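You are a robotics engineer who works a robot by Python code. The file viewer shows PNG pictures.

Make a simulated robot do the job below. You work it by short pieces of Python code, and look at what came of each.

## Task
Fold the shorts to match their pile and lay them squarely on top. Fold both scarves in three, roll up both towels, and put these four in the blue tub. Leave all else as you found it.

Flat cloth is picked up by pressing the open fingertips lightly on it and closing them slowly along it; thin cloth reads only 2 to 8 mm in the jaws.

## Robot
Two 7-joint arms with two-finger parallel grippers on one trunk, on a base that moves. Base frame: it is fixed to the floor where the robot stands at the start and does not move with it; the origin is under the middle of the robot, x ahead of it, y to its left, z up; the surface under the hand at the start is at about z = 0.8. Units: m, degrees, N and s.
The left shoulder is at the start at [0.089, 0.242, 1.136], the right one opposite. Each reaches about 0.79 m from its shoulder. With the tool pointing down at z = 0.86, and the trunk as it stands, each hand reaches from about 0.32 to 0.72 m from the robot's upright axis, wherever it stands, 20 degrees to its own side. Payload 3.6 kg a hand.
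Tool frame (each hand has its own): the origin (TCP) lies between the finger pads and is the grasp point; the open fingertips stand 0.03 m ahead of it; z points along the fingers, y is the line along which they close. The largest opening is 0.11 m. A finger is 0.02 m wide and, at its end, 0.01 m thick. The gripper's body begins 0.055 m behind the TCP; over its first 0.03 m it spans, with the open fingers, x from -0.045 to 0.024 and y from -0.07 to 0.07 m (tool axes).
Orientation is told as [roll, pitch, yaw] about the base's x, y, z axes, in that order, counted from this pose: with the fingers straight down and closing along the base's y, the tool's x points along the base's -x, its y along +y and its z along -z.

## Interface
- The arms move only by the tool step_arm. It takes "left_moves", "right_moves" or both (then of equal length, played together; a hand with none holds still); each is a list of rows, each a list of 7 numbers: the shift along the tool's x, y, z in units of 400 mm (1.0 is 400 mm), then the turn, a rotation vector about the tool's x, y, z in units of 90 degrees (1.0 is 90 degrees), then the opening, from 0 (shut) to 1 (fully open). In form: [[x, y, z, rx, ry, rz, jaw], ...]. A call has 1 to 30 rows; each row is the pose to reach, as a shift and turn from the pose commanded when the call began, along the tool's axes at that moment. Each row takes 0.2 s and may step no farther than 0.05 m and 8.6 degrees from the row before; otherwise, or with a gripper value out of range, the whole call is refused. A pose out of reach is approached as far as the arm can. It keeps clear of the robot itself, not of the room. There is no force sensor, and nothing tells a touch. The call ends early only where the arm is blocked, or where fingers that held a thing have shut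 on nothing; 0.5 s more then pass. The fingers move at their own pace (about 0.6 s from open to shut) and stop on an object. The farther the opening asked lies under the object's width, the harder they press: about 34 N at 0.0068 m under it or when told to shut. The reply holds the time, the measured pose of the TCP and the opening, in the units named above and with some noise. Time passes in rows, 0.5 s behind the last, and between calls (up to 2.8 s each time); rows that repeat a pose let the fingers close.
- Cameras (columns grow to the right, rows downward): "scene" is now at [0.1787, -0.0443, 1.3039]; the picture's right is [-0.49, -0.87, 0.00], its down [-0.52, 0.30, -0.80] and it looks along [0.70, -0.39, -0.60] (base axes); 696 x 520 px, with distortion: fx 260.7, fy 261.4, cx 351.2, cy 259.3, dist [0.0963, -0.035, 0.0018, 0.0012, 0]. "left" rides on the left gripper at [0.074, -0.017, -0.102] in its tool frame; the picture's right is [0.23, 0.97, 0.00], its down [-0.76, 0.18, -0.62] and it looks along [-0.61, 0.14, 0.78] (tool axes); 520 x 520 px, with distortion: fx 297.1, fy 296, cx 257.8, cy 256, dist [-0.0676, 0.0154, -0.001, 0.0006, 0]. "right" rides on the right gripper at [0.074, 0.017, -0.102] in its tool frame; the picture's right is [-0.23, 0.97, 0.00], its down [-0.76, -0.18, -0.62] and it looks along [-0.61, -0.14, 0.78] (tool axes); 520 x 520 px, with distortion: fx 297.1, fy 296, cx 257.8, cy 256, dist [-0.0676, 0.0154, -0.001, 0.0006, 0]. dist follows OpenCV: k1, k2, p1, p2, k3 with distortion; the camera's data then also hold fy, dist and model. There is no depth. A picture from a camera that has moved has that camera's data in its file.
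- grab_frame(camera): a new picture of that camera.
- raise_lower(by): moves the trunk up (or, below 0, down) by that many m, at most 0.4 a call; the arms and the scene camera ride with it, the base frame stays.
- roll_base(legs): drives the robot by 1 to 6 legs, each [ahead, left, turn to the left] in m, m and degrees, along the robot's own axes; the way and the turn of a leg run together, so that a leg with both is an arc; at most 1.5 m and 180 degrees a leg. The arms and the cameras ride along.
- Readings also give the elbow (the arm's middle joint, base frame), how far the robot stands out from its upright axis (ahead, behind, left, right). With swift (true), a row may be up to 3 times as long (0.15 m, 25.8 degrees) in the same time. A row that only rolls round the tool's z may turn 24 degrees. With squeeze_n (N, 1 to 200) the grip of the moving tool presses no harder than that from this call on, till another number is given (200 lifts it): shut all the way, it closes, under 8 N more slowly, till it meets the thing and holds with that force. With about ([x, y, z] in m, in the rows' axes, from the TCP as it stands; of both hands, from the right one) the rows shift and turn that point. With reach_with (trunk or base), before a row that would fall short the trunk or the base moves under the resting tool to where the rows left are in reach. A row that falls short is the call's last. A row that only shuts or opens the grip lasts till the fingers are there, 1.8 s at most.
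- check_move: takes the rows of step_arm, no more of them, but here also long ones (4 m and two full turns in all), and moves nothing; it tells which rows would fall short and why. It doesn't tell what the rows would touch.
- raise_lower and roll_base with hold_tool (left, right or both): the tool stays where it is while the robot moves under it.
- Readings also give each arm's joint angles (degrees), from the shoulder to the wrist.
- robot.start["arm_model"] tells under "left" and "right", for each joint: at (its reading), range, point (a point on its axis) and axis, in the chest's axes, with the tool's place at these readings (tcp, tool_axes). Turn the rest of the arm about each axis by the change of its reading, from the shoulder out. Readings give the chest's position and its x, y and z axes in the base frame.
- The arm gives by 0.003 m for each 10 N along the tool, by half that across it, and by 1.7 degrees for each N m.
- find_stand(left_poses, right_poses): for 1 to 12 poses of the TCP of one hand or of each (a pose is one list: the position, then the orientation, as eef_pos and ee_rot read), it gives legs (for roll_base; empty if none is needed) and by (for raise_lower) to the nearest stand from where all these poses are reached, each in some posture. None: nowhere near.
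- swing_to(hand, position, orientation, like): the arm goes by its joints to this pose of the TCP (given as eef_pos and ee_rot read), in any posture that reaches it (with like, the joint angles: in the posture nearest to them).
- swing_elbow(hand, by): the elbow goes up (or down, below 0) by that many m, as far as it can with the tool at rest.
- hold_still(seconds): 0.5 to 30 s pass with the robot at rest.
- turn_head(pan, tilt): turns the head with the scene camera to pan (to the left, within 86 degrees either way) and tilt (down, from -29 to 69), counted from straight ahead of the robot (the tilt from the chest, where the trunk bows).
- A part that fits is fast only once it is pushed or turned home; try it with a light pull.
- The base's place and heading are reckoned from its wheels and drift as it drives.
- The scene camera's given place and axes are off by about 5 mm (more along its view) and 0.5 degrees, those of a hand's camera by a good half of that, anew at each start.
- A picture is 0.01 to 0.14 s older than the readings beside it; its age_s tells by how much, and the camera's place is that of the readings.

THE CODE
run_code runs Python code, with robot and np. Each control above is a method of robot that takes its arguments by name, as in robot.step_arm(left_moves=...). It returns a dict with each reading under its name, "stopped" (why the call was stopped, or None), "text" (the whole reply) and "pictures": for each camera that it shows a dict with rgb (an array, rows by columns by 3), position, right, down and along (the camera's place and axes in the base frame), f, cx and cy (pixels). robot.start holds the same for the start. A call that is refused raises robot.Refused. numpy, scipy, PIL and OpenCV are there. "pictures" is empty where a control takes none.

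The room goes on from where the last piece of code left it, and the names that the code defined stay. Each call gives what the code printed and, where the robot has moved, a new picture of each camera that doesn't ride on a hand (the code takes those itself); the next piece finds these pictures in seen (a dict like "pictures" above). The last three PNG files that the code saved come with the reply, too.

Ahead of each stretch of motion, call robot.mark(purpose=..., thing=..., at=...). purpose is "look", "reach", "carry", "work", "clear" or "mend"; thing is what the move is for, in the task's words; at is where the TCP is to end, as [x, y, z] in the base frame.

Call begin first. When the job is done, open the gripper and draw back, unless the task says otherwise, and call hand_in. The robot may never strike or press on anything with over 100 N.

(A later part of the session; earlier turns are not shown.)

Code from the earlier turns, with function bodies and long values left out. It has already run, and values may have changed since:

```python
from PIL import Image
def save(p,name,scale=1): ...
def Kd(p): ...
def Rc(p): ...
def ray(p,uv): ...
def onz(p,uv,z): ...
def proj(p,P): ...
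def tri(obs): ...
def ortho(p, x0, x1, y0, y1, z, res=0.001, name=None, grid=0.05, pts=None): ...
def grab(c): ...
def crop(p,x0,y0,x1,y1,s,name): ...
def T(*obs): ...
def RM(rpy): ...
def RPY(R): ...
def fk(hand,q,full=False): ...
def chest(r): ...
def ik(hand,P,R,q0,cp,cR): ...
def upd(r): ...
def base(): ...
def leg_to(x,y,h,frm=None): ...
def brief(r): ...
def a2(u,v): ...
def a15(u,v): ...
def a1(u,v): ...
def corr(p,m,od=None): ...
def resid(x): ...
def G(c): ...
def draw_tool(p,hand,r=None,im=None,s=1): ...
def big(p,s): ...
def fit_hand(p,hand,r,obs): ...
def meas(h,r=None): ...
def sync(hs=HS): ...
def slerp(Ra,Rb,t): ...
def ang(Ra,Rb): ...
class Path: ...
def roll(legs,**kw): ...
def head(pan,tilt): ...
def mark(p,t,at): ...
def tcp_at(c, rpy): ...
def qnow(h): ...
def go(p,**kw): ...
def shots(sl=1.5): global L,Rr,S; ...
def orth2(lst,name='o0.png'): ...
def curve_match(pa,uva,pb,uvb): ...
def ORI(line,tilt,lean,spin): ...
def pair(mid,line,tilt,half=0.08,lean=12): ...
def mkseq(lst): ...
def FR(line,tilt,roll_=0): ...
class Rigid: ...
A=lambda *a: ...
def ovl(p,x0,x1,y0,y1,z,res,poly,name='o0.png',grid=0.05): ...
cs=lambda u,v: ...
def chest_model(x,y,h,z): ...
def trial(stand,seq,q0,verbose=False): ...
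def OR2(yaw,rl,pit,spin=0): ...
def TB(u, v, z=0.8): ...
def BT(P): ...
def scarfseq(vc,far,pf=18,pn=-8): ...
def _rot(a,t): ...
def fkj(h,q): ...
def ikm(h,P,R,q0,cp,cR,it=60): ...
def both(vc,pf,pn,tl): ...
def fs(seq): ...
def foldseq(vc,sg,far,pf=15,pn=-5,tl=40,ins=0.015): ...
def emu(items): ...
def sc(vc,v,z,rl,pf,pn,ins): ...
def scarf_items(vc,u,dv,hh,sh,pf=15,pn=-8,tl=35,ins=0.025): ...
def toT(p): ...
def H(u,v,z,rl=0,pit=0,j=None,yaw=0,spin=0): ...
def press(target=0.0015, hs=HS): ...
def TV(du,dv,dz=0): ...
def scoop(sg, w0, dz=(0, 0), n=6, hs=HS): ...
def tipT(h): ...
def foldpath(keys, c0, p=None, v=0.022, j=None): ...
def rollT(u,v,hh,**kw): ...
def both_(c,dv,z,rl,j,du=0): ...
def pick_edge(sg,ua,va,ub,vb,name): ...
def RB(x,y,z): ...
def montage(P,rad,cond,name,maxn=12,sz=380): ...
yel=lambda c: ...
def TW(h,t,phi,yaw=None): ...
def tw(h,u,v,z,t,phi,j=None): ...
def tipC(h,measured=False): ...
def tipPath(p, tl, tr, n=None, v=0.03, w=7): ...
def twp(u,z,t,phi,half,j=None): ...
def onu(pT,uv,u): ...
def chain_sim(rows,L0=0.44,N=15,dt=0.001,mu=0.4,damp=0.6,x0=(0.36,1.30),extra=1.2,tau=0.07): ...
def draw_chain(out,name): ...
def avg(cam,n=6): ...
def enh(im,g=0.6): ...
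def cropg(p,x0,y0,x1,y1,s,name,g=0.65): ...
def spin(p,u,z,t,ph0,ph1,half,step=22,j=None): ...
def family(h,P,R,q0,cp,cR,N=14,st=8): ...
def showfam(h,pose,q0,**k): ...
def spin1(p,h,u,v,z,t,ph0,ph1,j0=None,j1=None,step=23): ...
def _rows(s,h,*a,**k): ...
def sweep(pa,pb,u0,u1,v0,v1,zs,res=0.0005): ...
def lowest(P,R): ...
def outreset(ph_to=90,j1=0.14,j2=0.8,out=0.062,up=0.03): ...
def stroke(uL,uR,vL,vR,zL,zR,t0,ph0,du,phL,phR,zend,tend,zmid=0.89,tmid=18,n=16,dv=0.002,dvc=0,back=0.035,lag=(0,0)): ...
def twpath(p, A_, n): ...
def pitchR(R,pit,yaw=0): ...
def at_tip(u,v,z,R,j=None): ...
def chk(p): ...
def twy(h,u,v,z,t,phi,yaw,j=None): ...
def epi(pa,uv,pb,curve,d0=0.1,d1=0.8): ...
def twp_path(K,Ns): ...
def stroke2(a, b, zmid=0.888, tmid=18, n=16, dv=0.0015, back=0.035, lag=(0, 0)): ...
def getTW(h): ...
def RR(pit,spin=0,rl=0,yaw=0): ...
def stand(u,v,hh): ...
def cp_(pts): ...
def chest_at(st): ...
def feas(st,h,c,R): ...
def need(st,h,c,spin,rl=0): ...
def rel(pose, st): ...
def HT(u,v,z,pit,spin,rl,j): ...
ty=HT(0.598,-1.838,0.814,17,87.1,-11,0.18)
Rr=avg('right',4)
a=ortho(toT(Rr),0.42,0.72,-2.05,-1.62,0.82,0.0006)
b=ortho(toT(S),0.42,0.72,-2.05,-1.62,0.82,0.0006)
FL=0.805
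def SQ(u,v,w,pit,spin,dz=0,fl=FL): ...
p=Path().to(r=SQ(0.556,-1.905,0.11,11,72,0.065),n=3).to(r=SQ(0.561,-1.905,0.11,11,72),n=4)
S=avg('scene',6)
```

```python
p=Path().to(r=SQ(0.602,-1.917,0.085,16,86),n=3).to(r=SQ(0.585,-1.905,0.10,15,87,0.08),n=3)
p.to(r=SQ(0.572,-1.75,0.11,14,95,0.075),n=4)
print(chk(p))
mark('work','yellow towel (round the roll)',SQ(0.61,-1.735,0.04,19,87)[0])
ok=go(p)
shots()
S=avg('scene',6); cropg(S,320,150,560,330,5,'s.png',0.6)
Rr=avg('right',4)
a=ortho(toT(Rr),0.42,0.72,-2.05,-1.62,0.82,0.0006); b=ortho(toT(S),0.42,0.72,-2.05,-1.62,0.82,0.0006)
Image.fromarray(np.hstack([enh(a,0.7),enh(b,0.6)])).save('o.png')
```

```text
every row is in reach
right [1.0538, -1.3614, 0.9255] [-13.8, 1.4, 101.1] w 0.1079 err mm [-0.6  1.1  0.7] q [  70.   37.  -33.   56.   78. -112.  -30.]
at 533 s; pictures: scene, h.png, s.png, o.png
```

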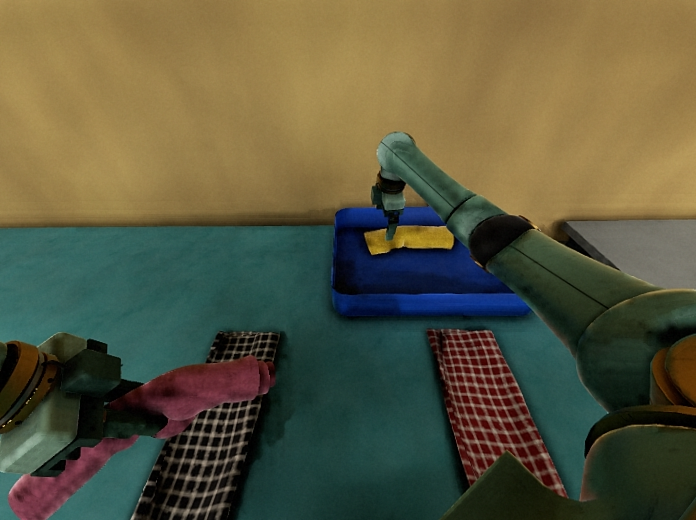

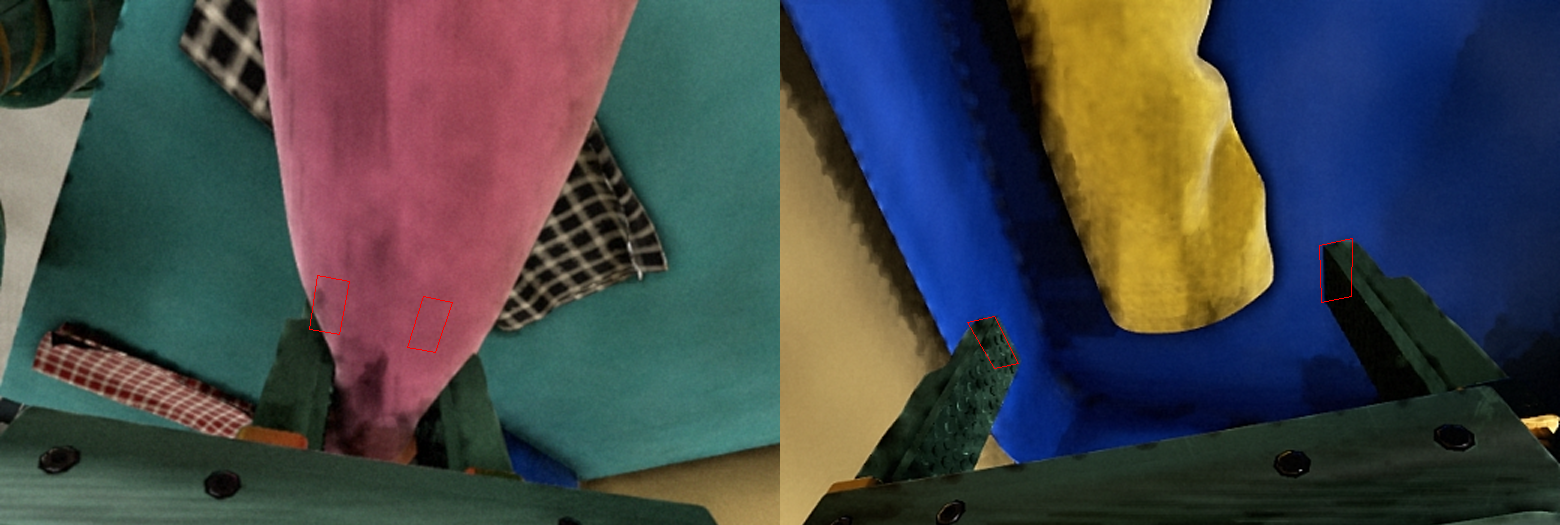

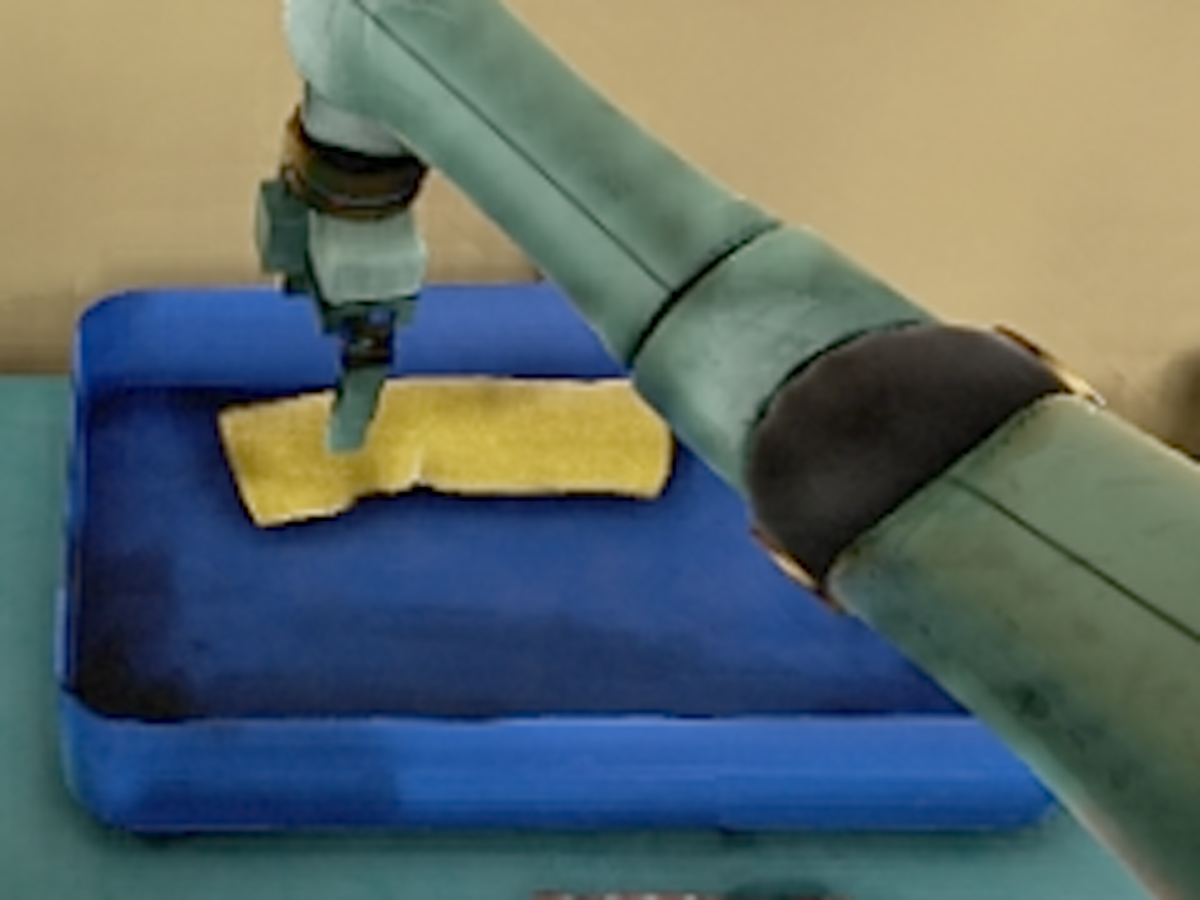

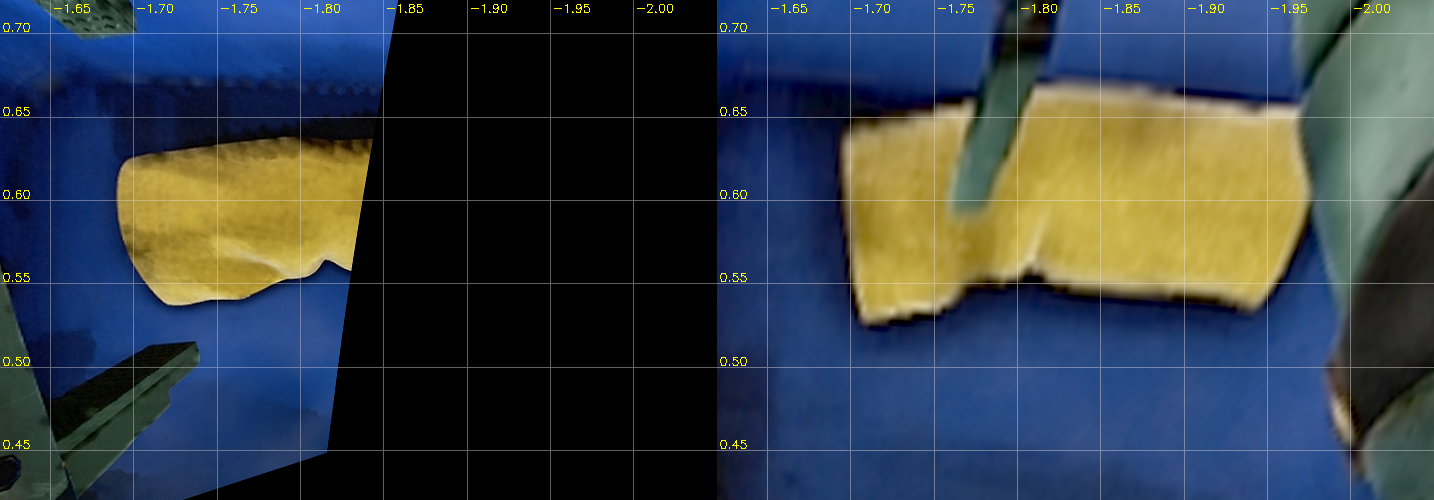

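```python
p=Path().to(r=SQ(0.578,-1.738,0.11,15,95,0.04),n=2).to(r=SQ(0.581,-1.738,0.11,15,95),n=3)
p.to(r=SQ(0.597,-1.737,0.07,18,90),n=3).to(r=SQ(0.614,-1.735,0.038,21,86),n=4)
print(chk(p))
ok=go(p)
Rq=G('right')
if ok:
    p=Path().to(r=SQ(0.612,-1.735,0.085,21,86),n=3).to(r=SQ(0.583,-1.74,0.095,19,87,0.085),n=3).to(r=SQ(0.50,-1.84,0.08,12,87,0.15),n=4)
    mark('clear','yellow towel (rolled)',p.p['right'][-1][0])
    ok=go(p)
shots()
S=avg('scene',6); cropg(S,320,150,560,330,5,'s.png',0.6)
Rr=avg('right',4)
a=ortho(toT(Rr),0.42,0.72,-2.05,-1.62,0.83,0.0006); b=ortho(toT(S),0.42,0.72,-2.05,-1.62,0.83,0.0006)
Image.fromarray(np.hstack([enh(a,0.7),enh(b,0.6)])).save('o.png')
```

```text
every row is in reach
right [1.0906, -1.3427, 0.8445] [-20.9, -1.3, 92.7] w 0.0361 err mm [-0.4  0.6  1.1] q [ 71.  29. -37.  34.  61. -81. -40.]
right [0.9931, -1.4586, 0.9949] [-12.2, -0.3, 93.3] w 0.0796 err mm [-0.6  1.1  0.2] q [  61.   59.  -29.   84.  106. -130.   -5.]
at 540 s; pictures: scene, h.png, s.png, o.png
```

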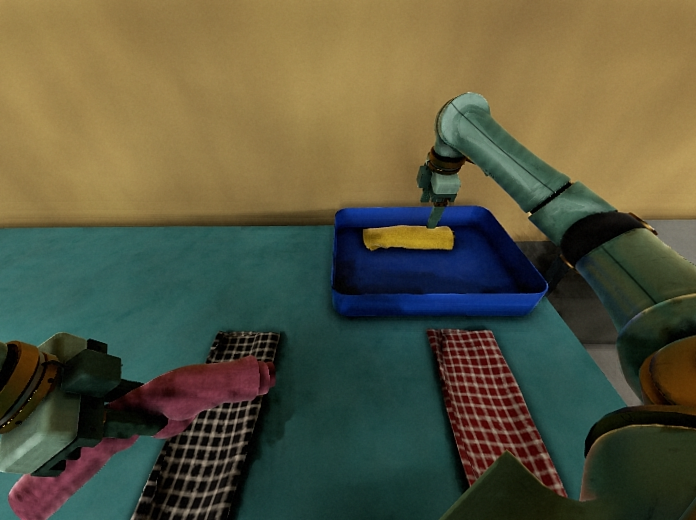

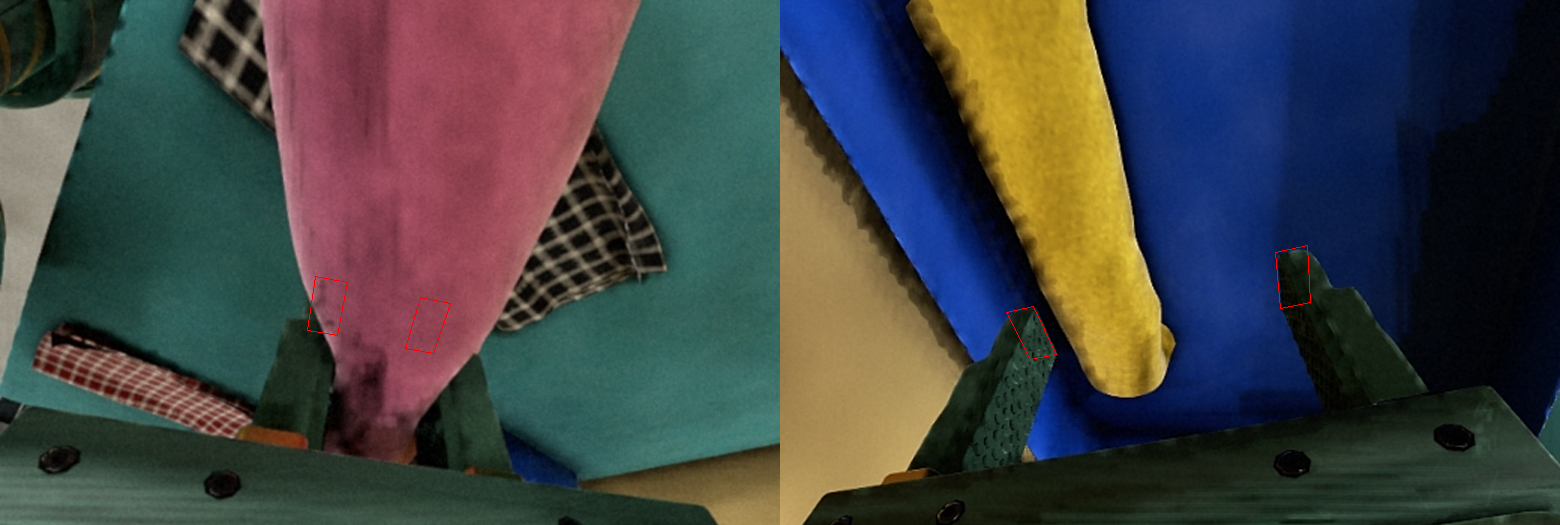

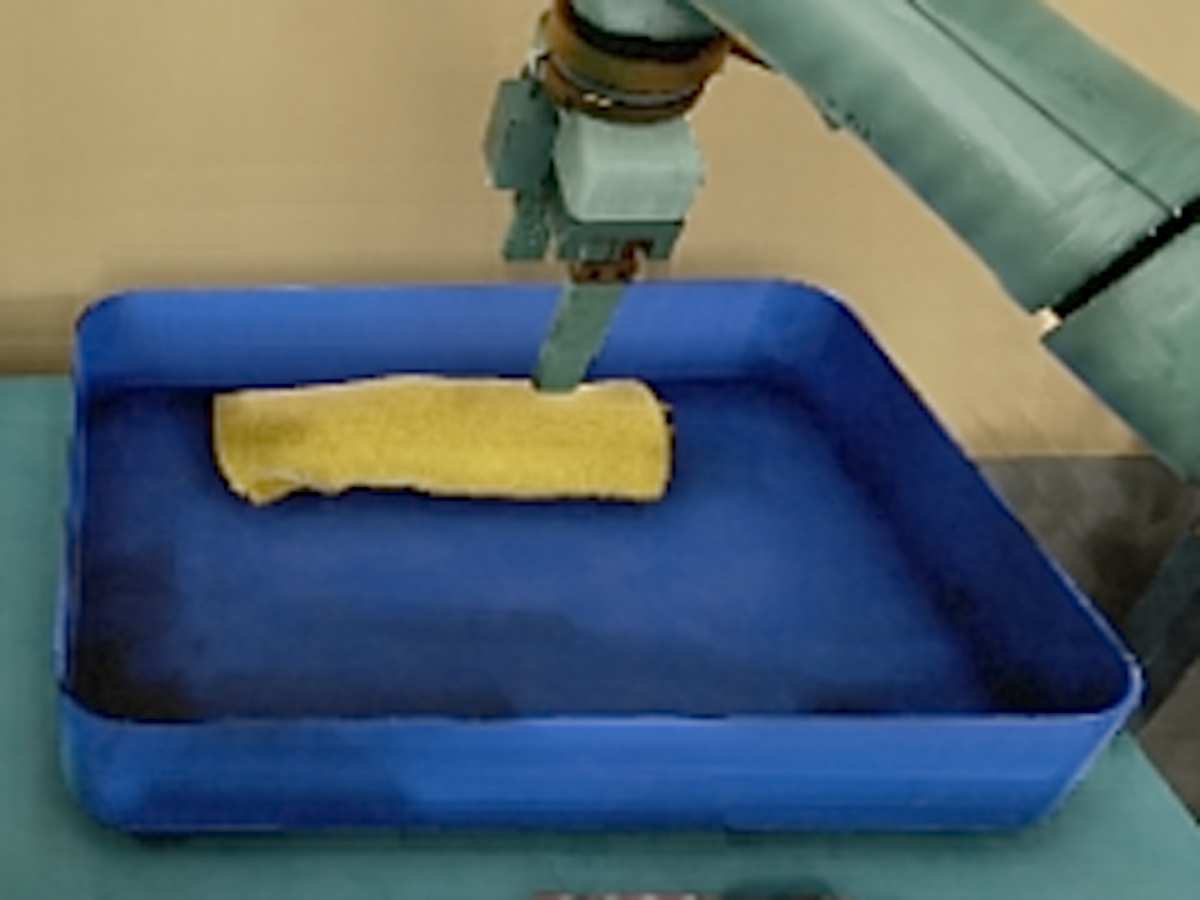

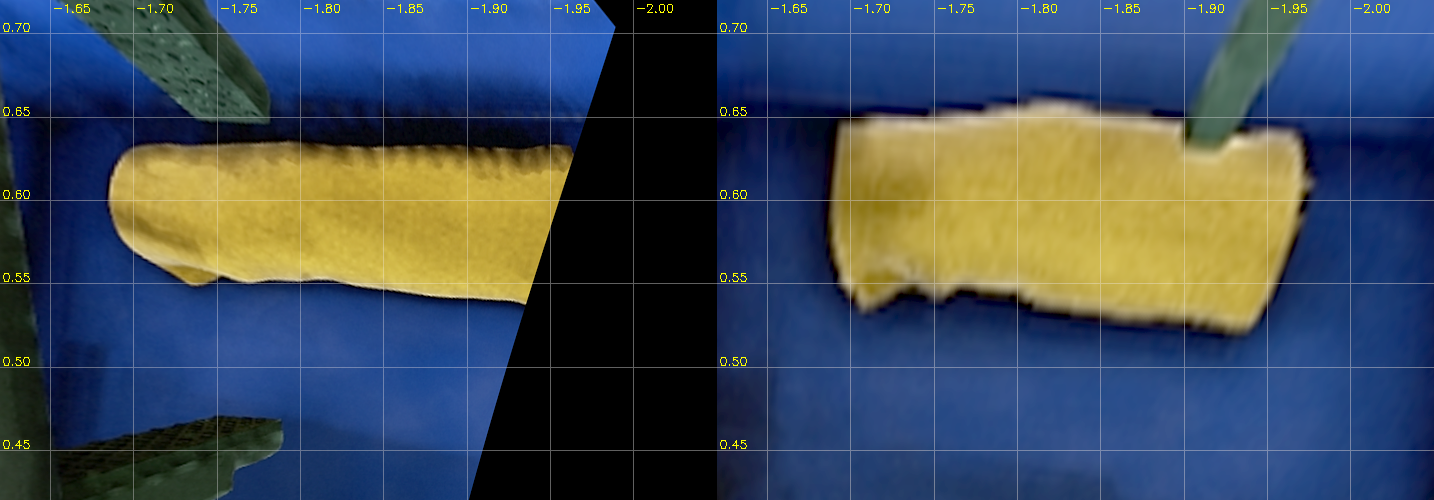

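```python
stP=stand(-0.217,-1.76,-27)
print([need(stP,'left',TB(u_,-1.83,0.812),-93,-22) for u_ in (0.50,0.54)])
aboveP=HT(0.47,-1.825,0.98,8,-93,-22,0.2)
tl=rel(aboveP,stP)
def RF(x,y,z,pit,spin,j,rl=0):
    b=base(); a=np.radians(b[2]); R=OR2(b[2],rl,pit,spin)
    return (np.array([b[0]+x*np.cos(a)-y*np.sin(a),b[1]+x*np.sin(a)+y*np.cos(a),z])-R@np.array([0,0,0.03]),R,j)
trr=RF(0.38,-0.22,0.97,0,112,0.5)
p=Path().to(l=tl,r=trr,v=0.04)
print(len(p),chk(p),BT(tl[0]),BT(trr[0]))
print(leg_to(*stP))
```

```text
[0, 6]
9 every row is in reach [ 0.2211 -1.1205] [ 0.2223 -1.6648]
[-0.0013542628937838344, -0.1170097620589454, -54.8]
at 540 s; pictures: scene
```

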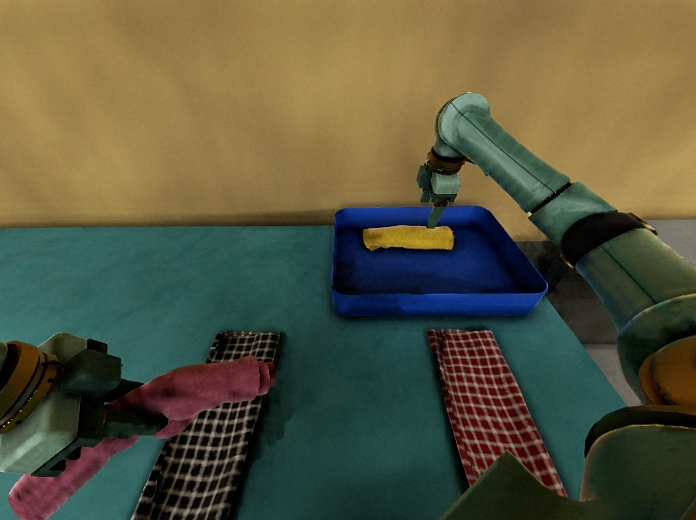

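```python
mark('carry','pink towel (rolled) to the blue tub',aboveP[0])
ok=go(p)
if ok:
    r=rollT(-0.217,-1.76,-27)
    head(15,46)
shots()
S=avg('scene',8); St=toT(S)
a=ortho(St,-0.12,0.78,-2.2,-1.5,0.80,0.001); b=ortho(St,-0.12,0.78,-2.2,-1.5,0.878,0.001)
Image.fromarray(np.hstack([enh(a,0.55),enh(b,0.55)])).save('o.png')
print(tipC('left'),tipC('right'),BT(base()))
```

```text
left [0.6436, -0.7744, 1.0081] [9.2, -21.7, -32.2] w 0.0236 err mm [-0.2  0.   0.6] q [  69.   30.  -28.   78.  100. -125.    3.]
right [0.704, -1.315, 1.0002] [0.0, 0.2, 146.4] w 0.0546 err mm [-0.6  0.3  0.2] q [  78.   53.  -60.  132.  141. -138.   15.]
base [0.2752, -1.4608, -20.9] None
[ 0.4692 -1.8298  0.9804] [ 0.0182 -2.1298  0.9699] [-0.2204 -1.7621]
at 547 s; pictures: scene, h.png, o.png
```

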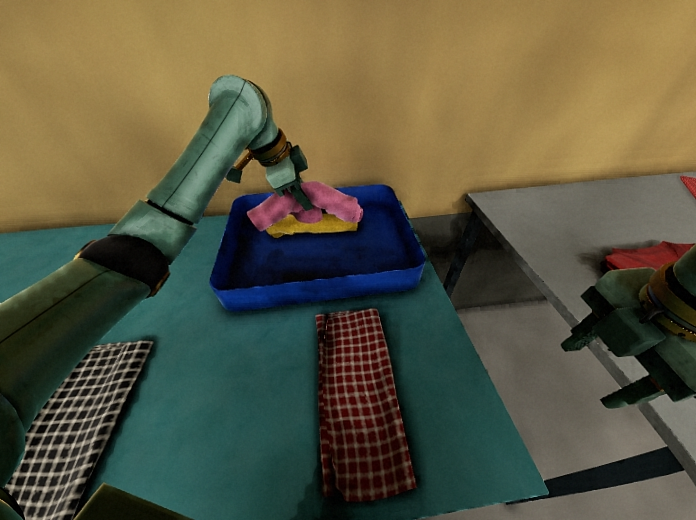

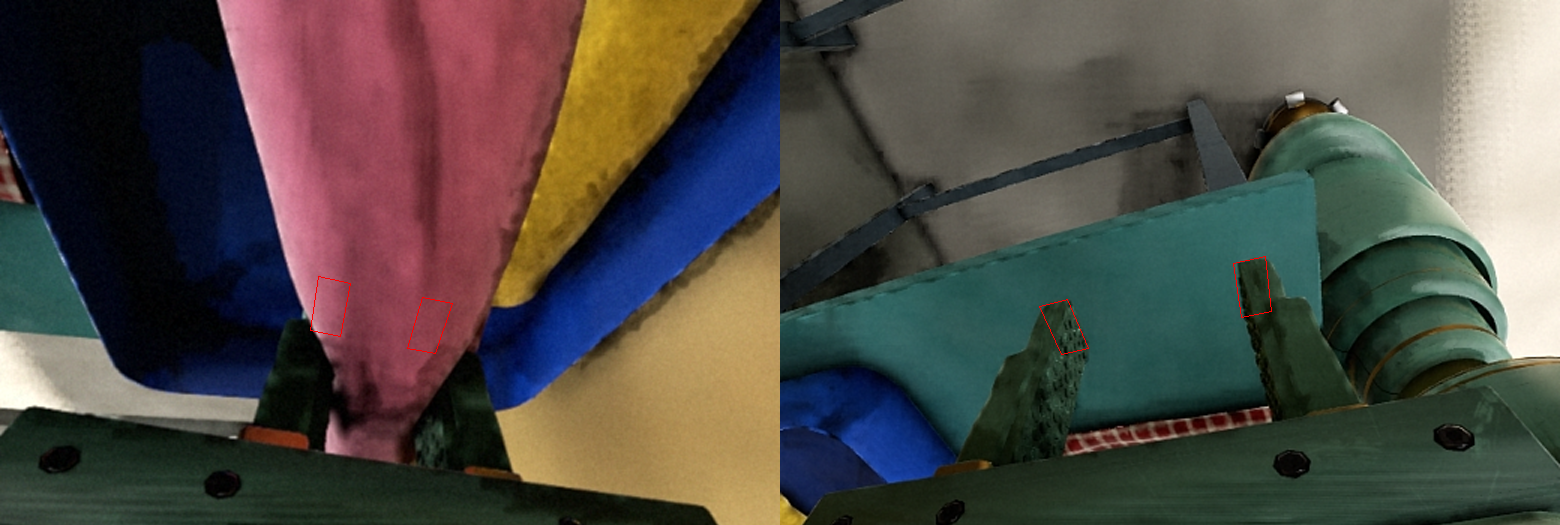

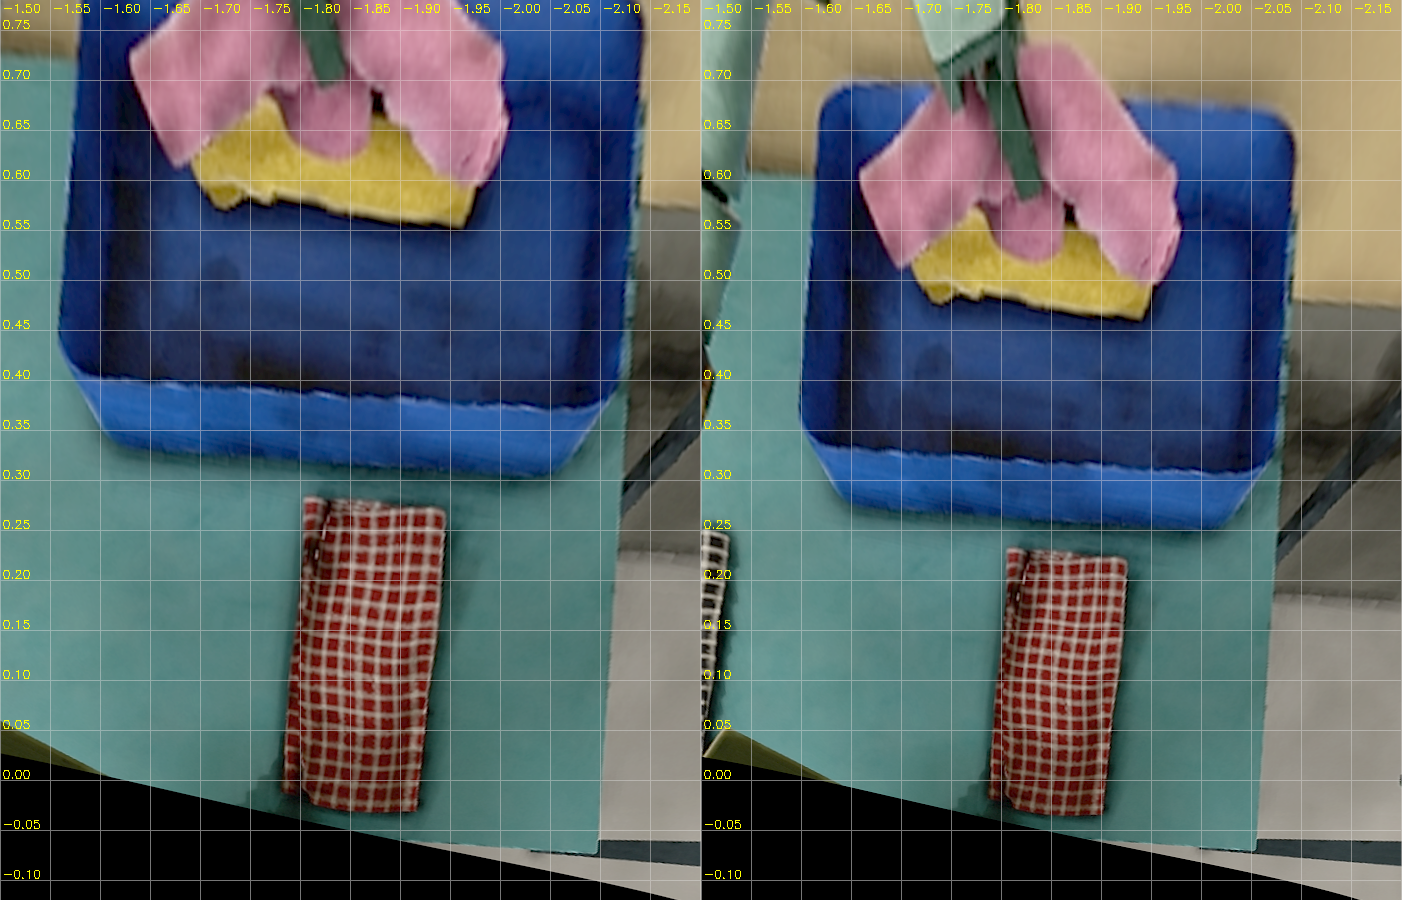

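```python
def PK(u,z,pit=8,j=0.2,v=-1.835): return HT(u,v,z,pit,-93.5,-22,j)
tp=PK(0.533,0.821)
mark('carry','pink towel (rolled) into the blue tub',tp[0])
p=Path().to(l=PK(0.478,0.90,6),n=3).to(l=PK(0.487,0.865,6),n=3).to(l=PK(0.505,0.84,7),n=3).to(l=PK(0.52,0.825,8),n=2).to(l=tp,n=2)
ok=go(p)
shots()
S=avg('scene',6); cropg(S,200,150,440,330,5,'s.png',0.6)
```

```text
left [1.0268, -1.4392, 0.8493] [9.2, -21.5, -87.7] w 0.0236 err mm [0.  0.6 0.8] q [ 67.  19. -28.  42.  76. -91. -37.]
at 550 s; pictures: scene, h.png, s.png
```

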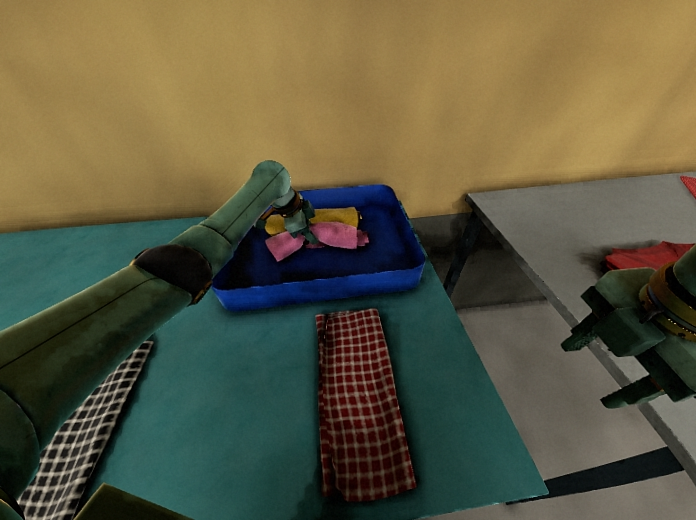

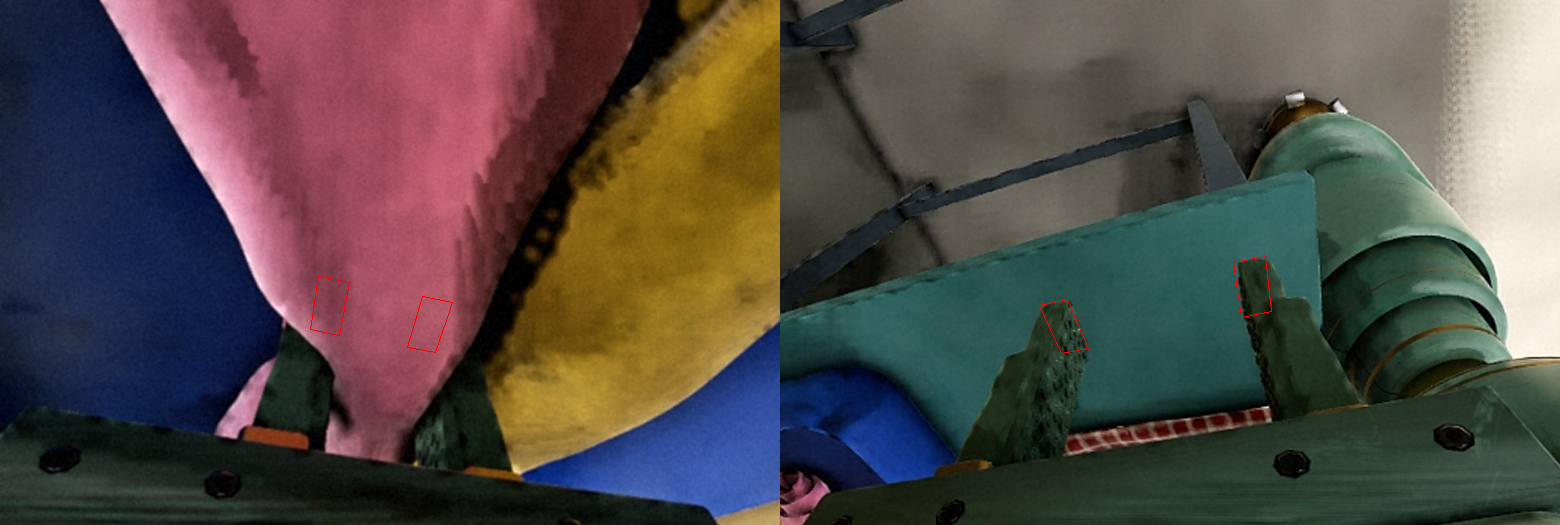

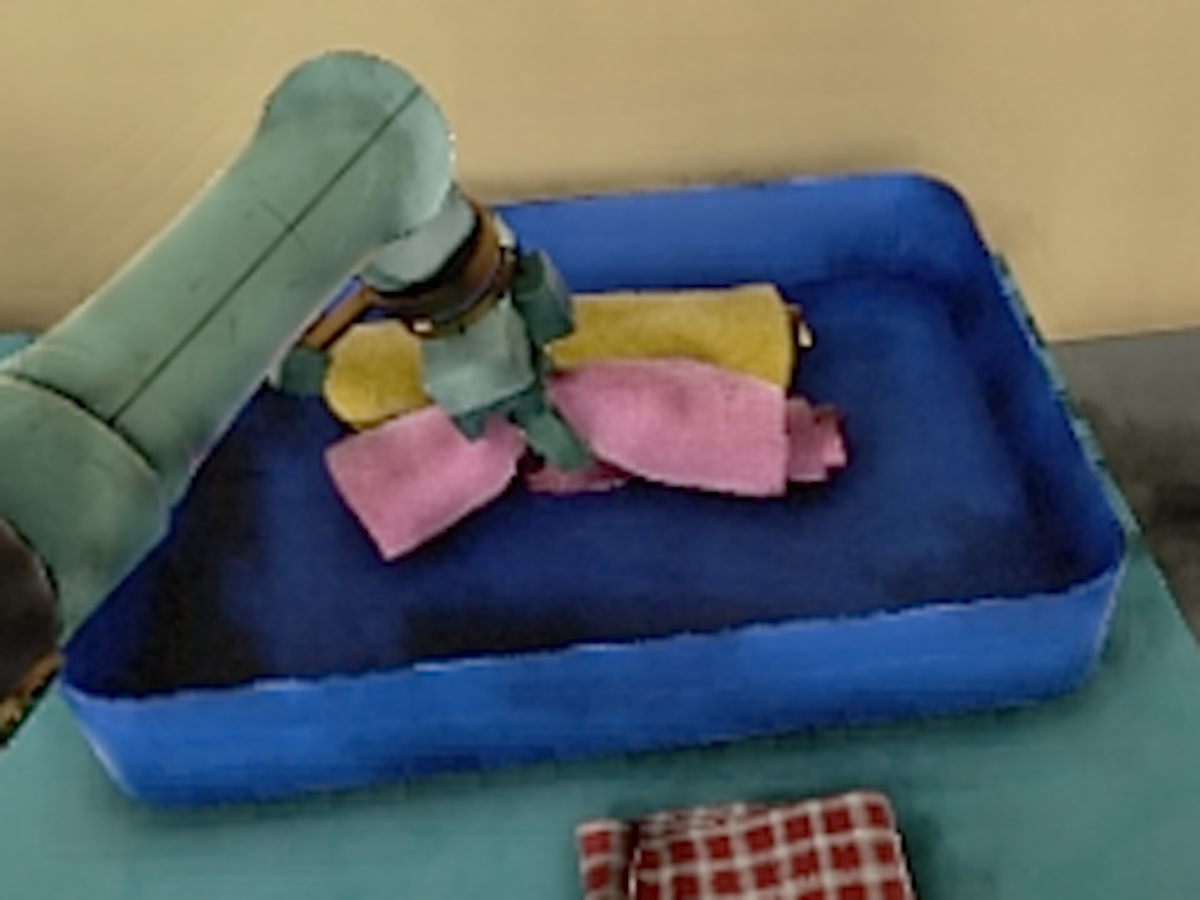

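```python
p=Path().to(l=PK(0.537,0.825,8,0.4),n=2).to(l=PK(0.539,0.829,8,0.65),n=2)
p.to(l=HT(0.528,-1.815,0.895,7,-92,-18,0.7),n=3).to(l=HT(0.505,-1.76,0.915,3,-82,-6,0.9),n=3)
mark('clear','pink towel (rolled)',p.p['left'][-1][0])
ok=go(p)
shots()
S=avg('scene',6); cropg(S,200,150,440,330,5,'s.png',0.6)
L=avg('left',4)
a=ortho(toT(L),0.40,0.72,-2.05,-1.62,0.825,0.0006); b=ortho(toT(S),0.40,0.72,-2.05,-1.62,0.825,0.0006)
Image.fromarray(np.hstack([enh(a,0.7),enh(b,0.6)])).save('o.png')
```

```text
left [0.9944, -1.3755, 0.9444] [2.4, -6.2, -75.6] w 0.0986 err mm [ 0.2  0.5 -0.4] q [  71.   27.  -29.   59.   92. -132.    4.]
at 553 s; pictures: scene, h.png, s.png, o.png
```

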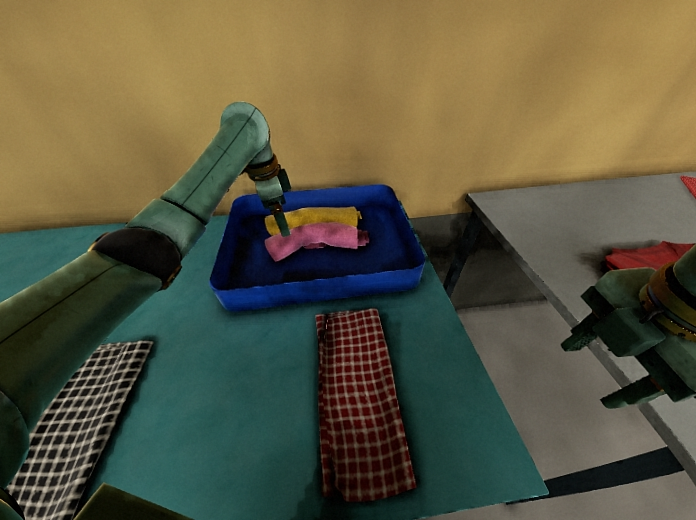

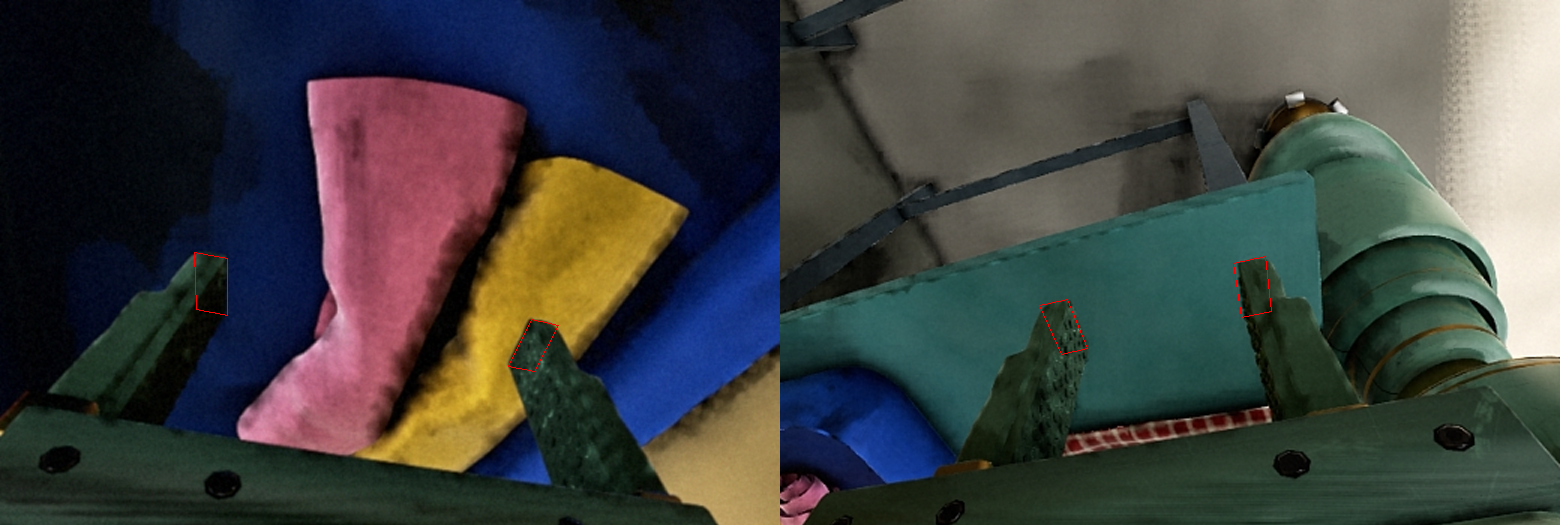

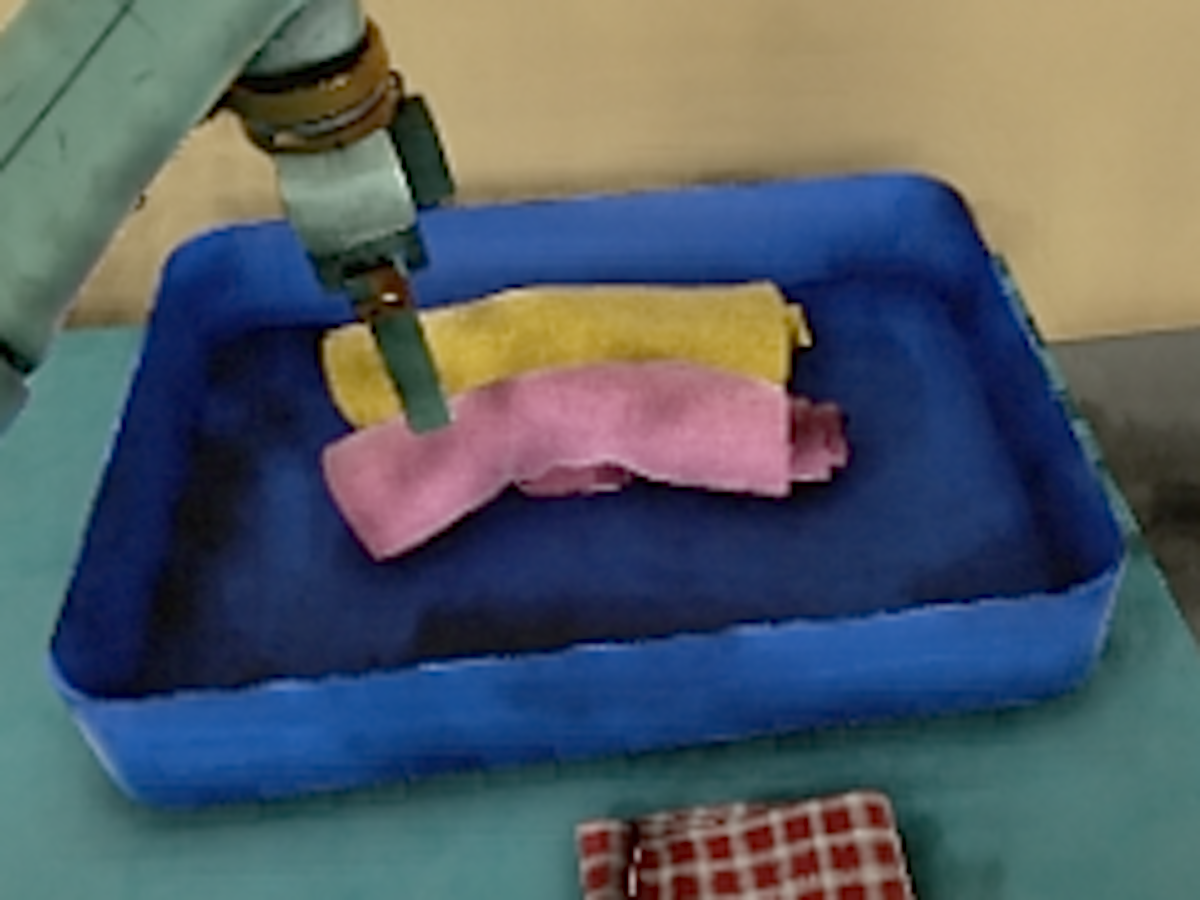

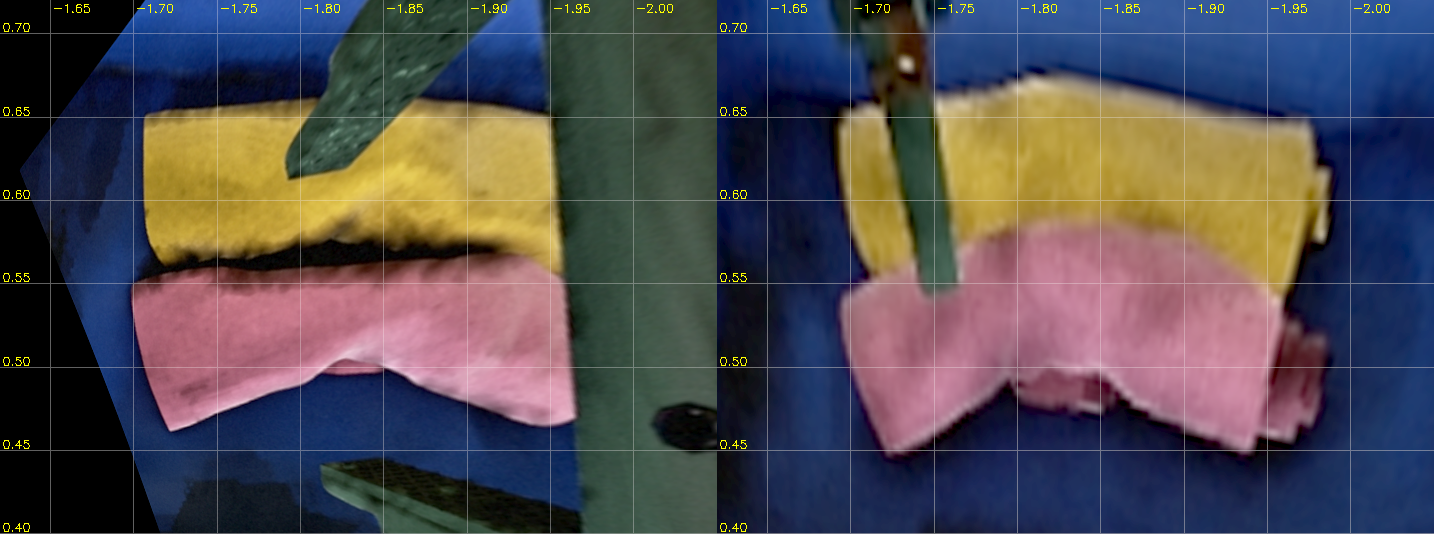

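```python
def SL(u,v,w,pit,spin,dz=0,rl=0,fl=0.812): 
    return HT(u,v,fl+dz+(w/2+0.01)*np.sin(np.radians(pit))+0.01*abs(np.sin(np.radians(rl))),pit,spin,rl,w/0.11)
p=Path().to(l=SL(0.507,-1.745,0.10,7,-84,0.05,-4),n=2).to(l=SL(0.508,-1.745,0.10,7,-84,0,-4),n=4)
p.to(l=SL(0.53,-1.744,0.07,10,-88,0,-4),n=3).to(l=SL(0.552,-1.742,0.04,14,-93,0,-4),n=4)
print(chk(p))
mark('work','pink towel (round the roll)',p.p['left'][-1][0])
ok=go(p)
if ok:
    p=Path().to(l=SL(0.545,-1.742,0.07,13,-93,0,-4),n=3).to(l=SL(0.525,-1.75,0.078,12,-93,0.085,-6),n=4).to(l=SL(0.50,-1.885,0.10,8,-103,0.08,-16),n=4)
    print(chk(p)); ok=go(p)
shots()
S=avg('scene',6); cropg(S,200,150,440,330,5,'s.png',0.6)
L=avg('left',4)
a=ortho(toT(L),0.40,0.72,-2.05,-1.62,0.825,0.0006); b=ortho(toT(S),0.40,0.72,-2.05,-1.62,0.825,0.0006)
Image.fromarray(np.hstack([enh(a,0.7),enh(b,0.6)])).save('o.png')
```

```text
every row is in reach
left [1.0335, -1.3534, 0.8494] [14.0, -3.4, -86.3] w 0.0382 err mm [0.1 1.3 0.4] q [ 66.  26. -34.  50.  68. -99. -29.]
every row is in reach
left [0.9994, -1.4949, 0.9317] [11.4, -13.7, -96.7] w 0.1002 err mm [-0.4  1.2  0. ] q [  72.   16.  -32.   54.   79. -111.  -22.]
at 559 s; pictures: scene, h.png, s.png, o.png
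```

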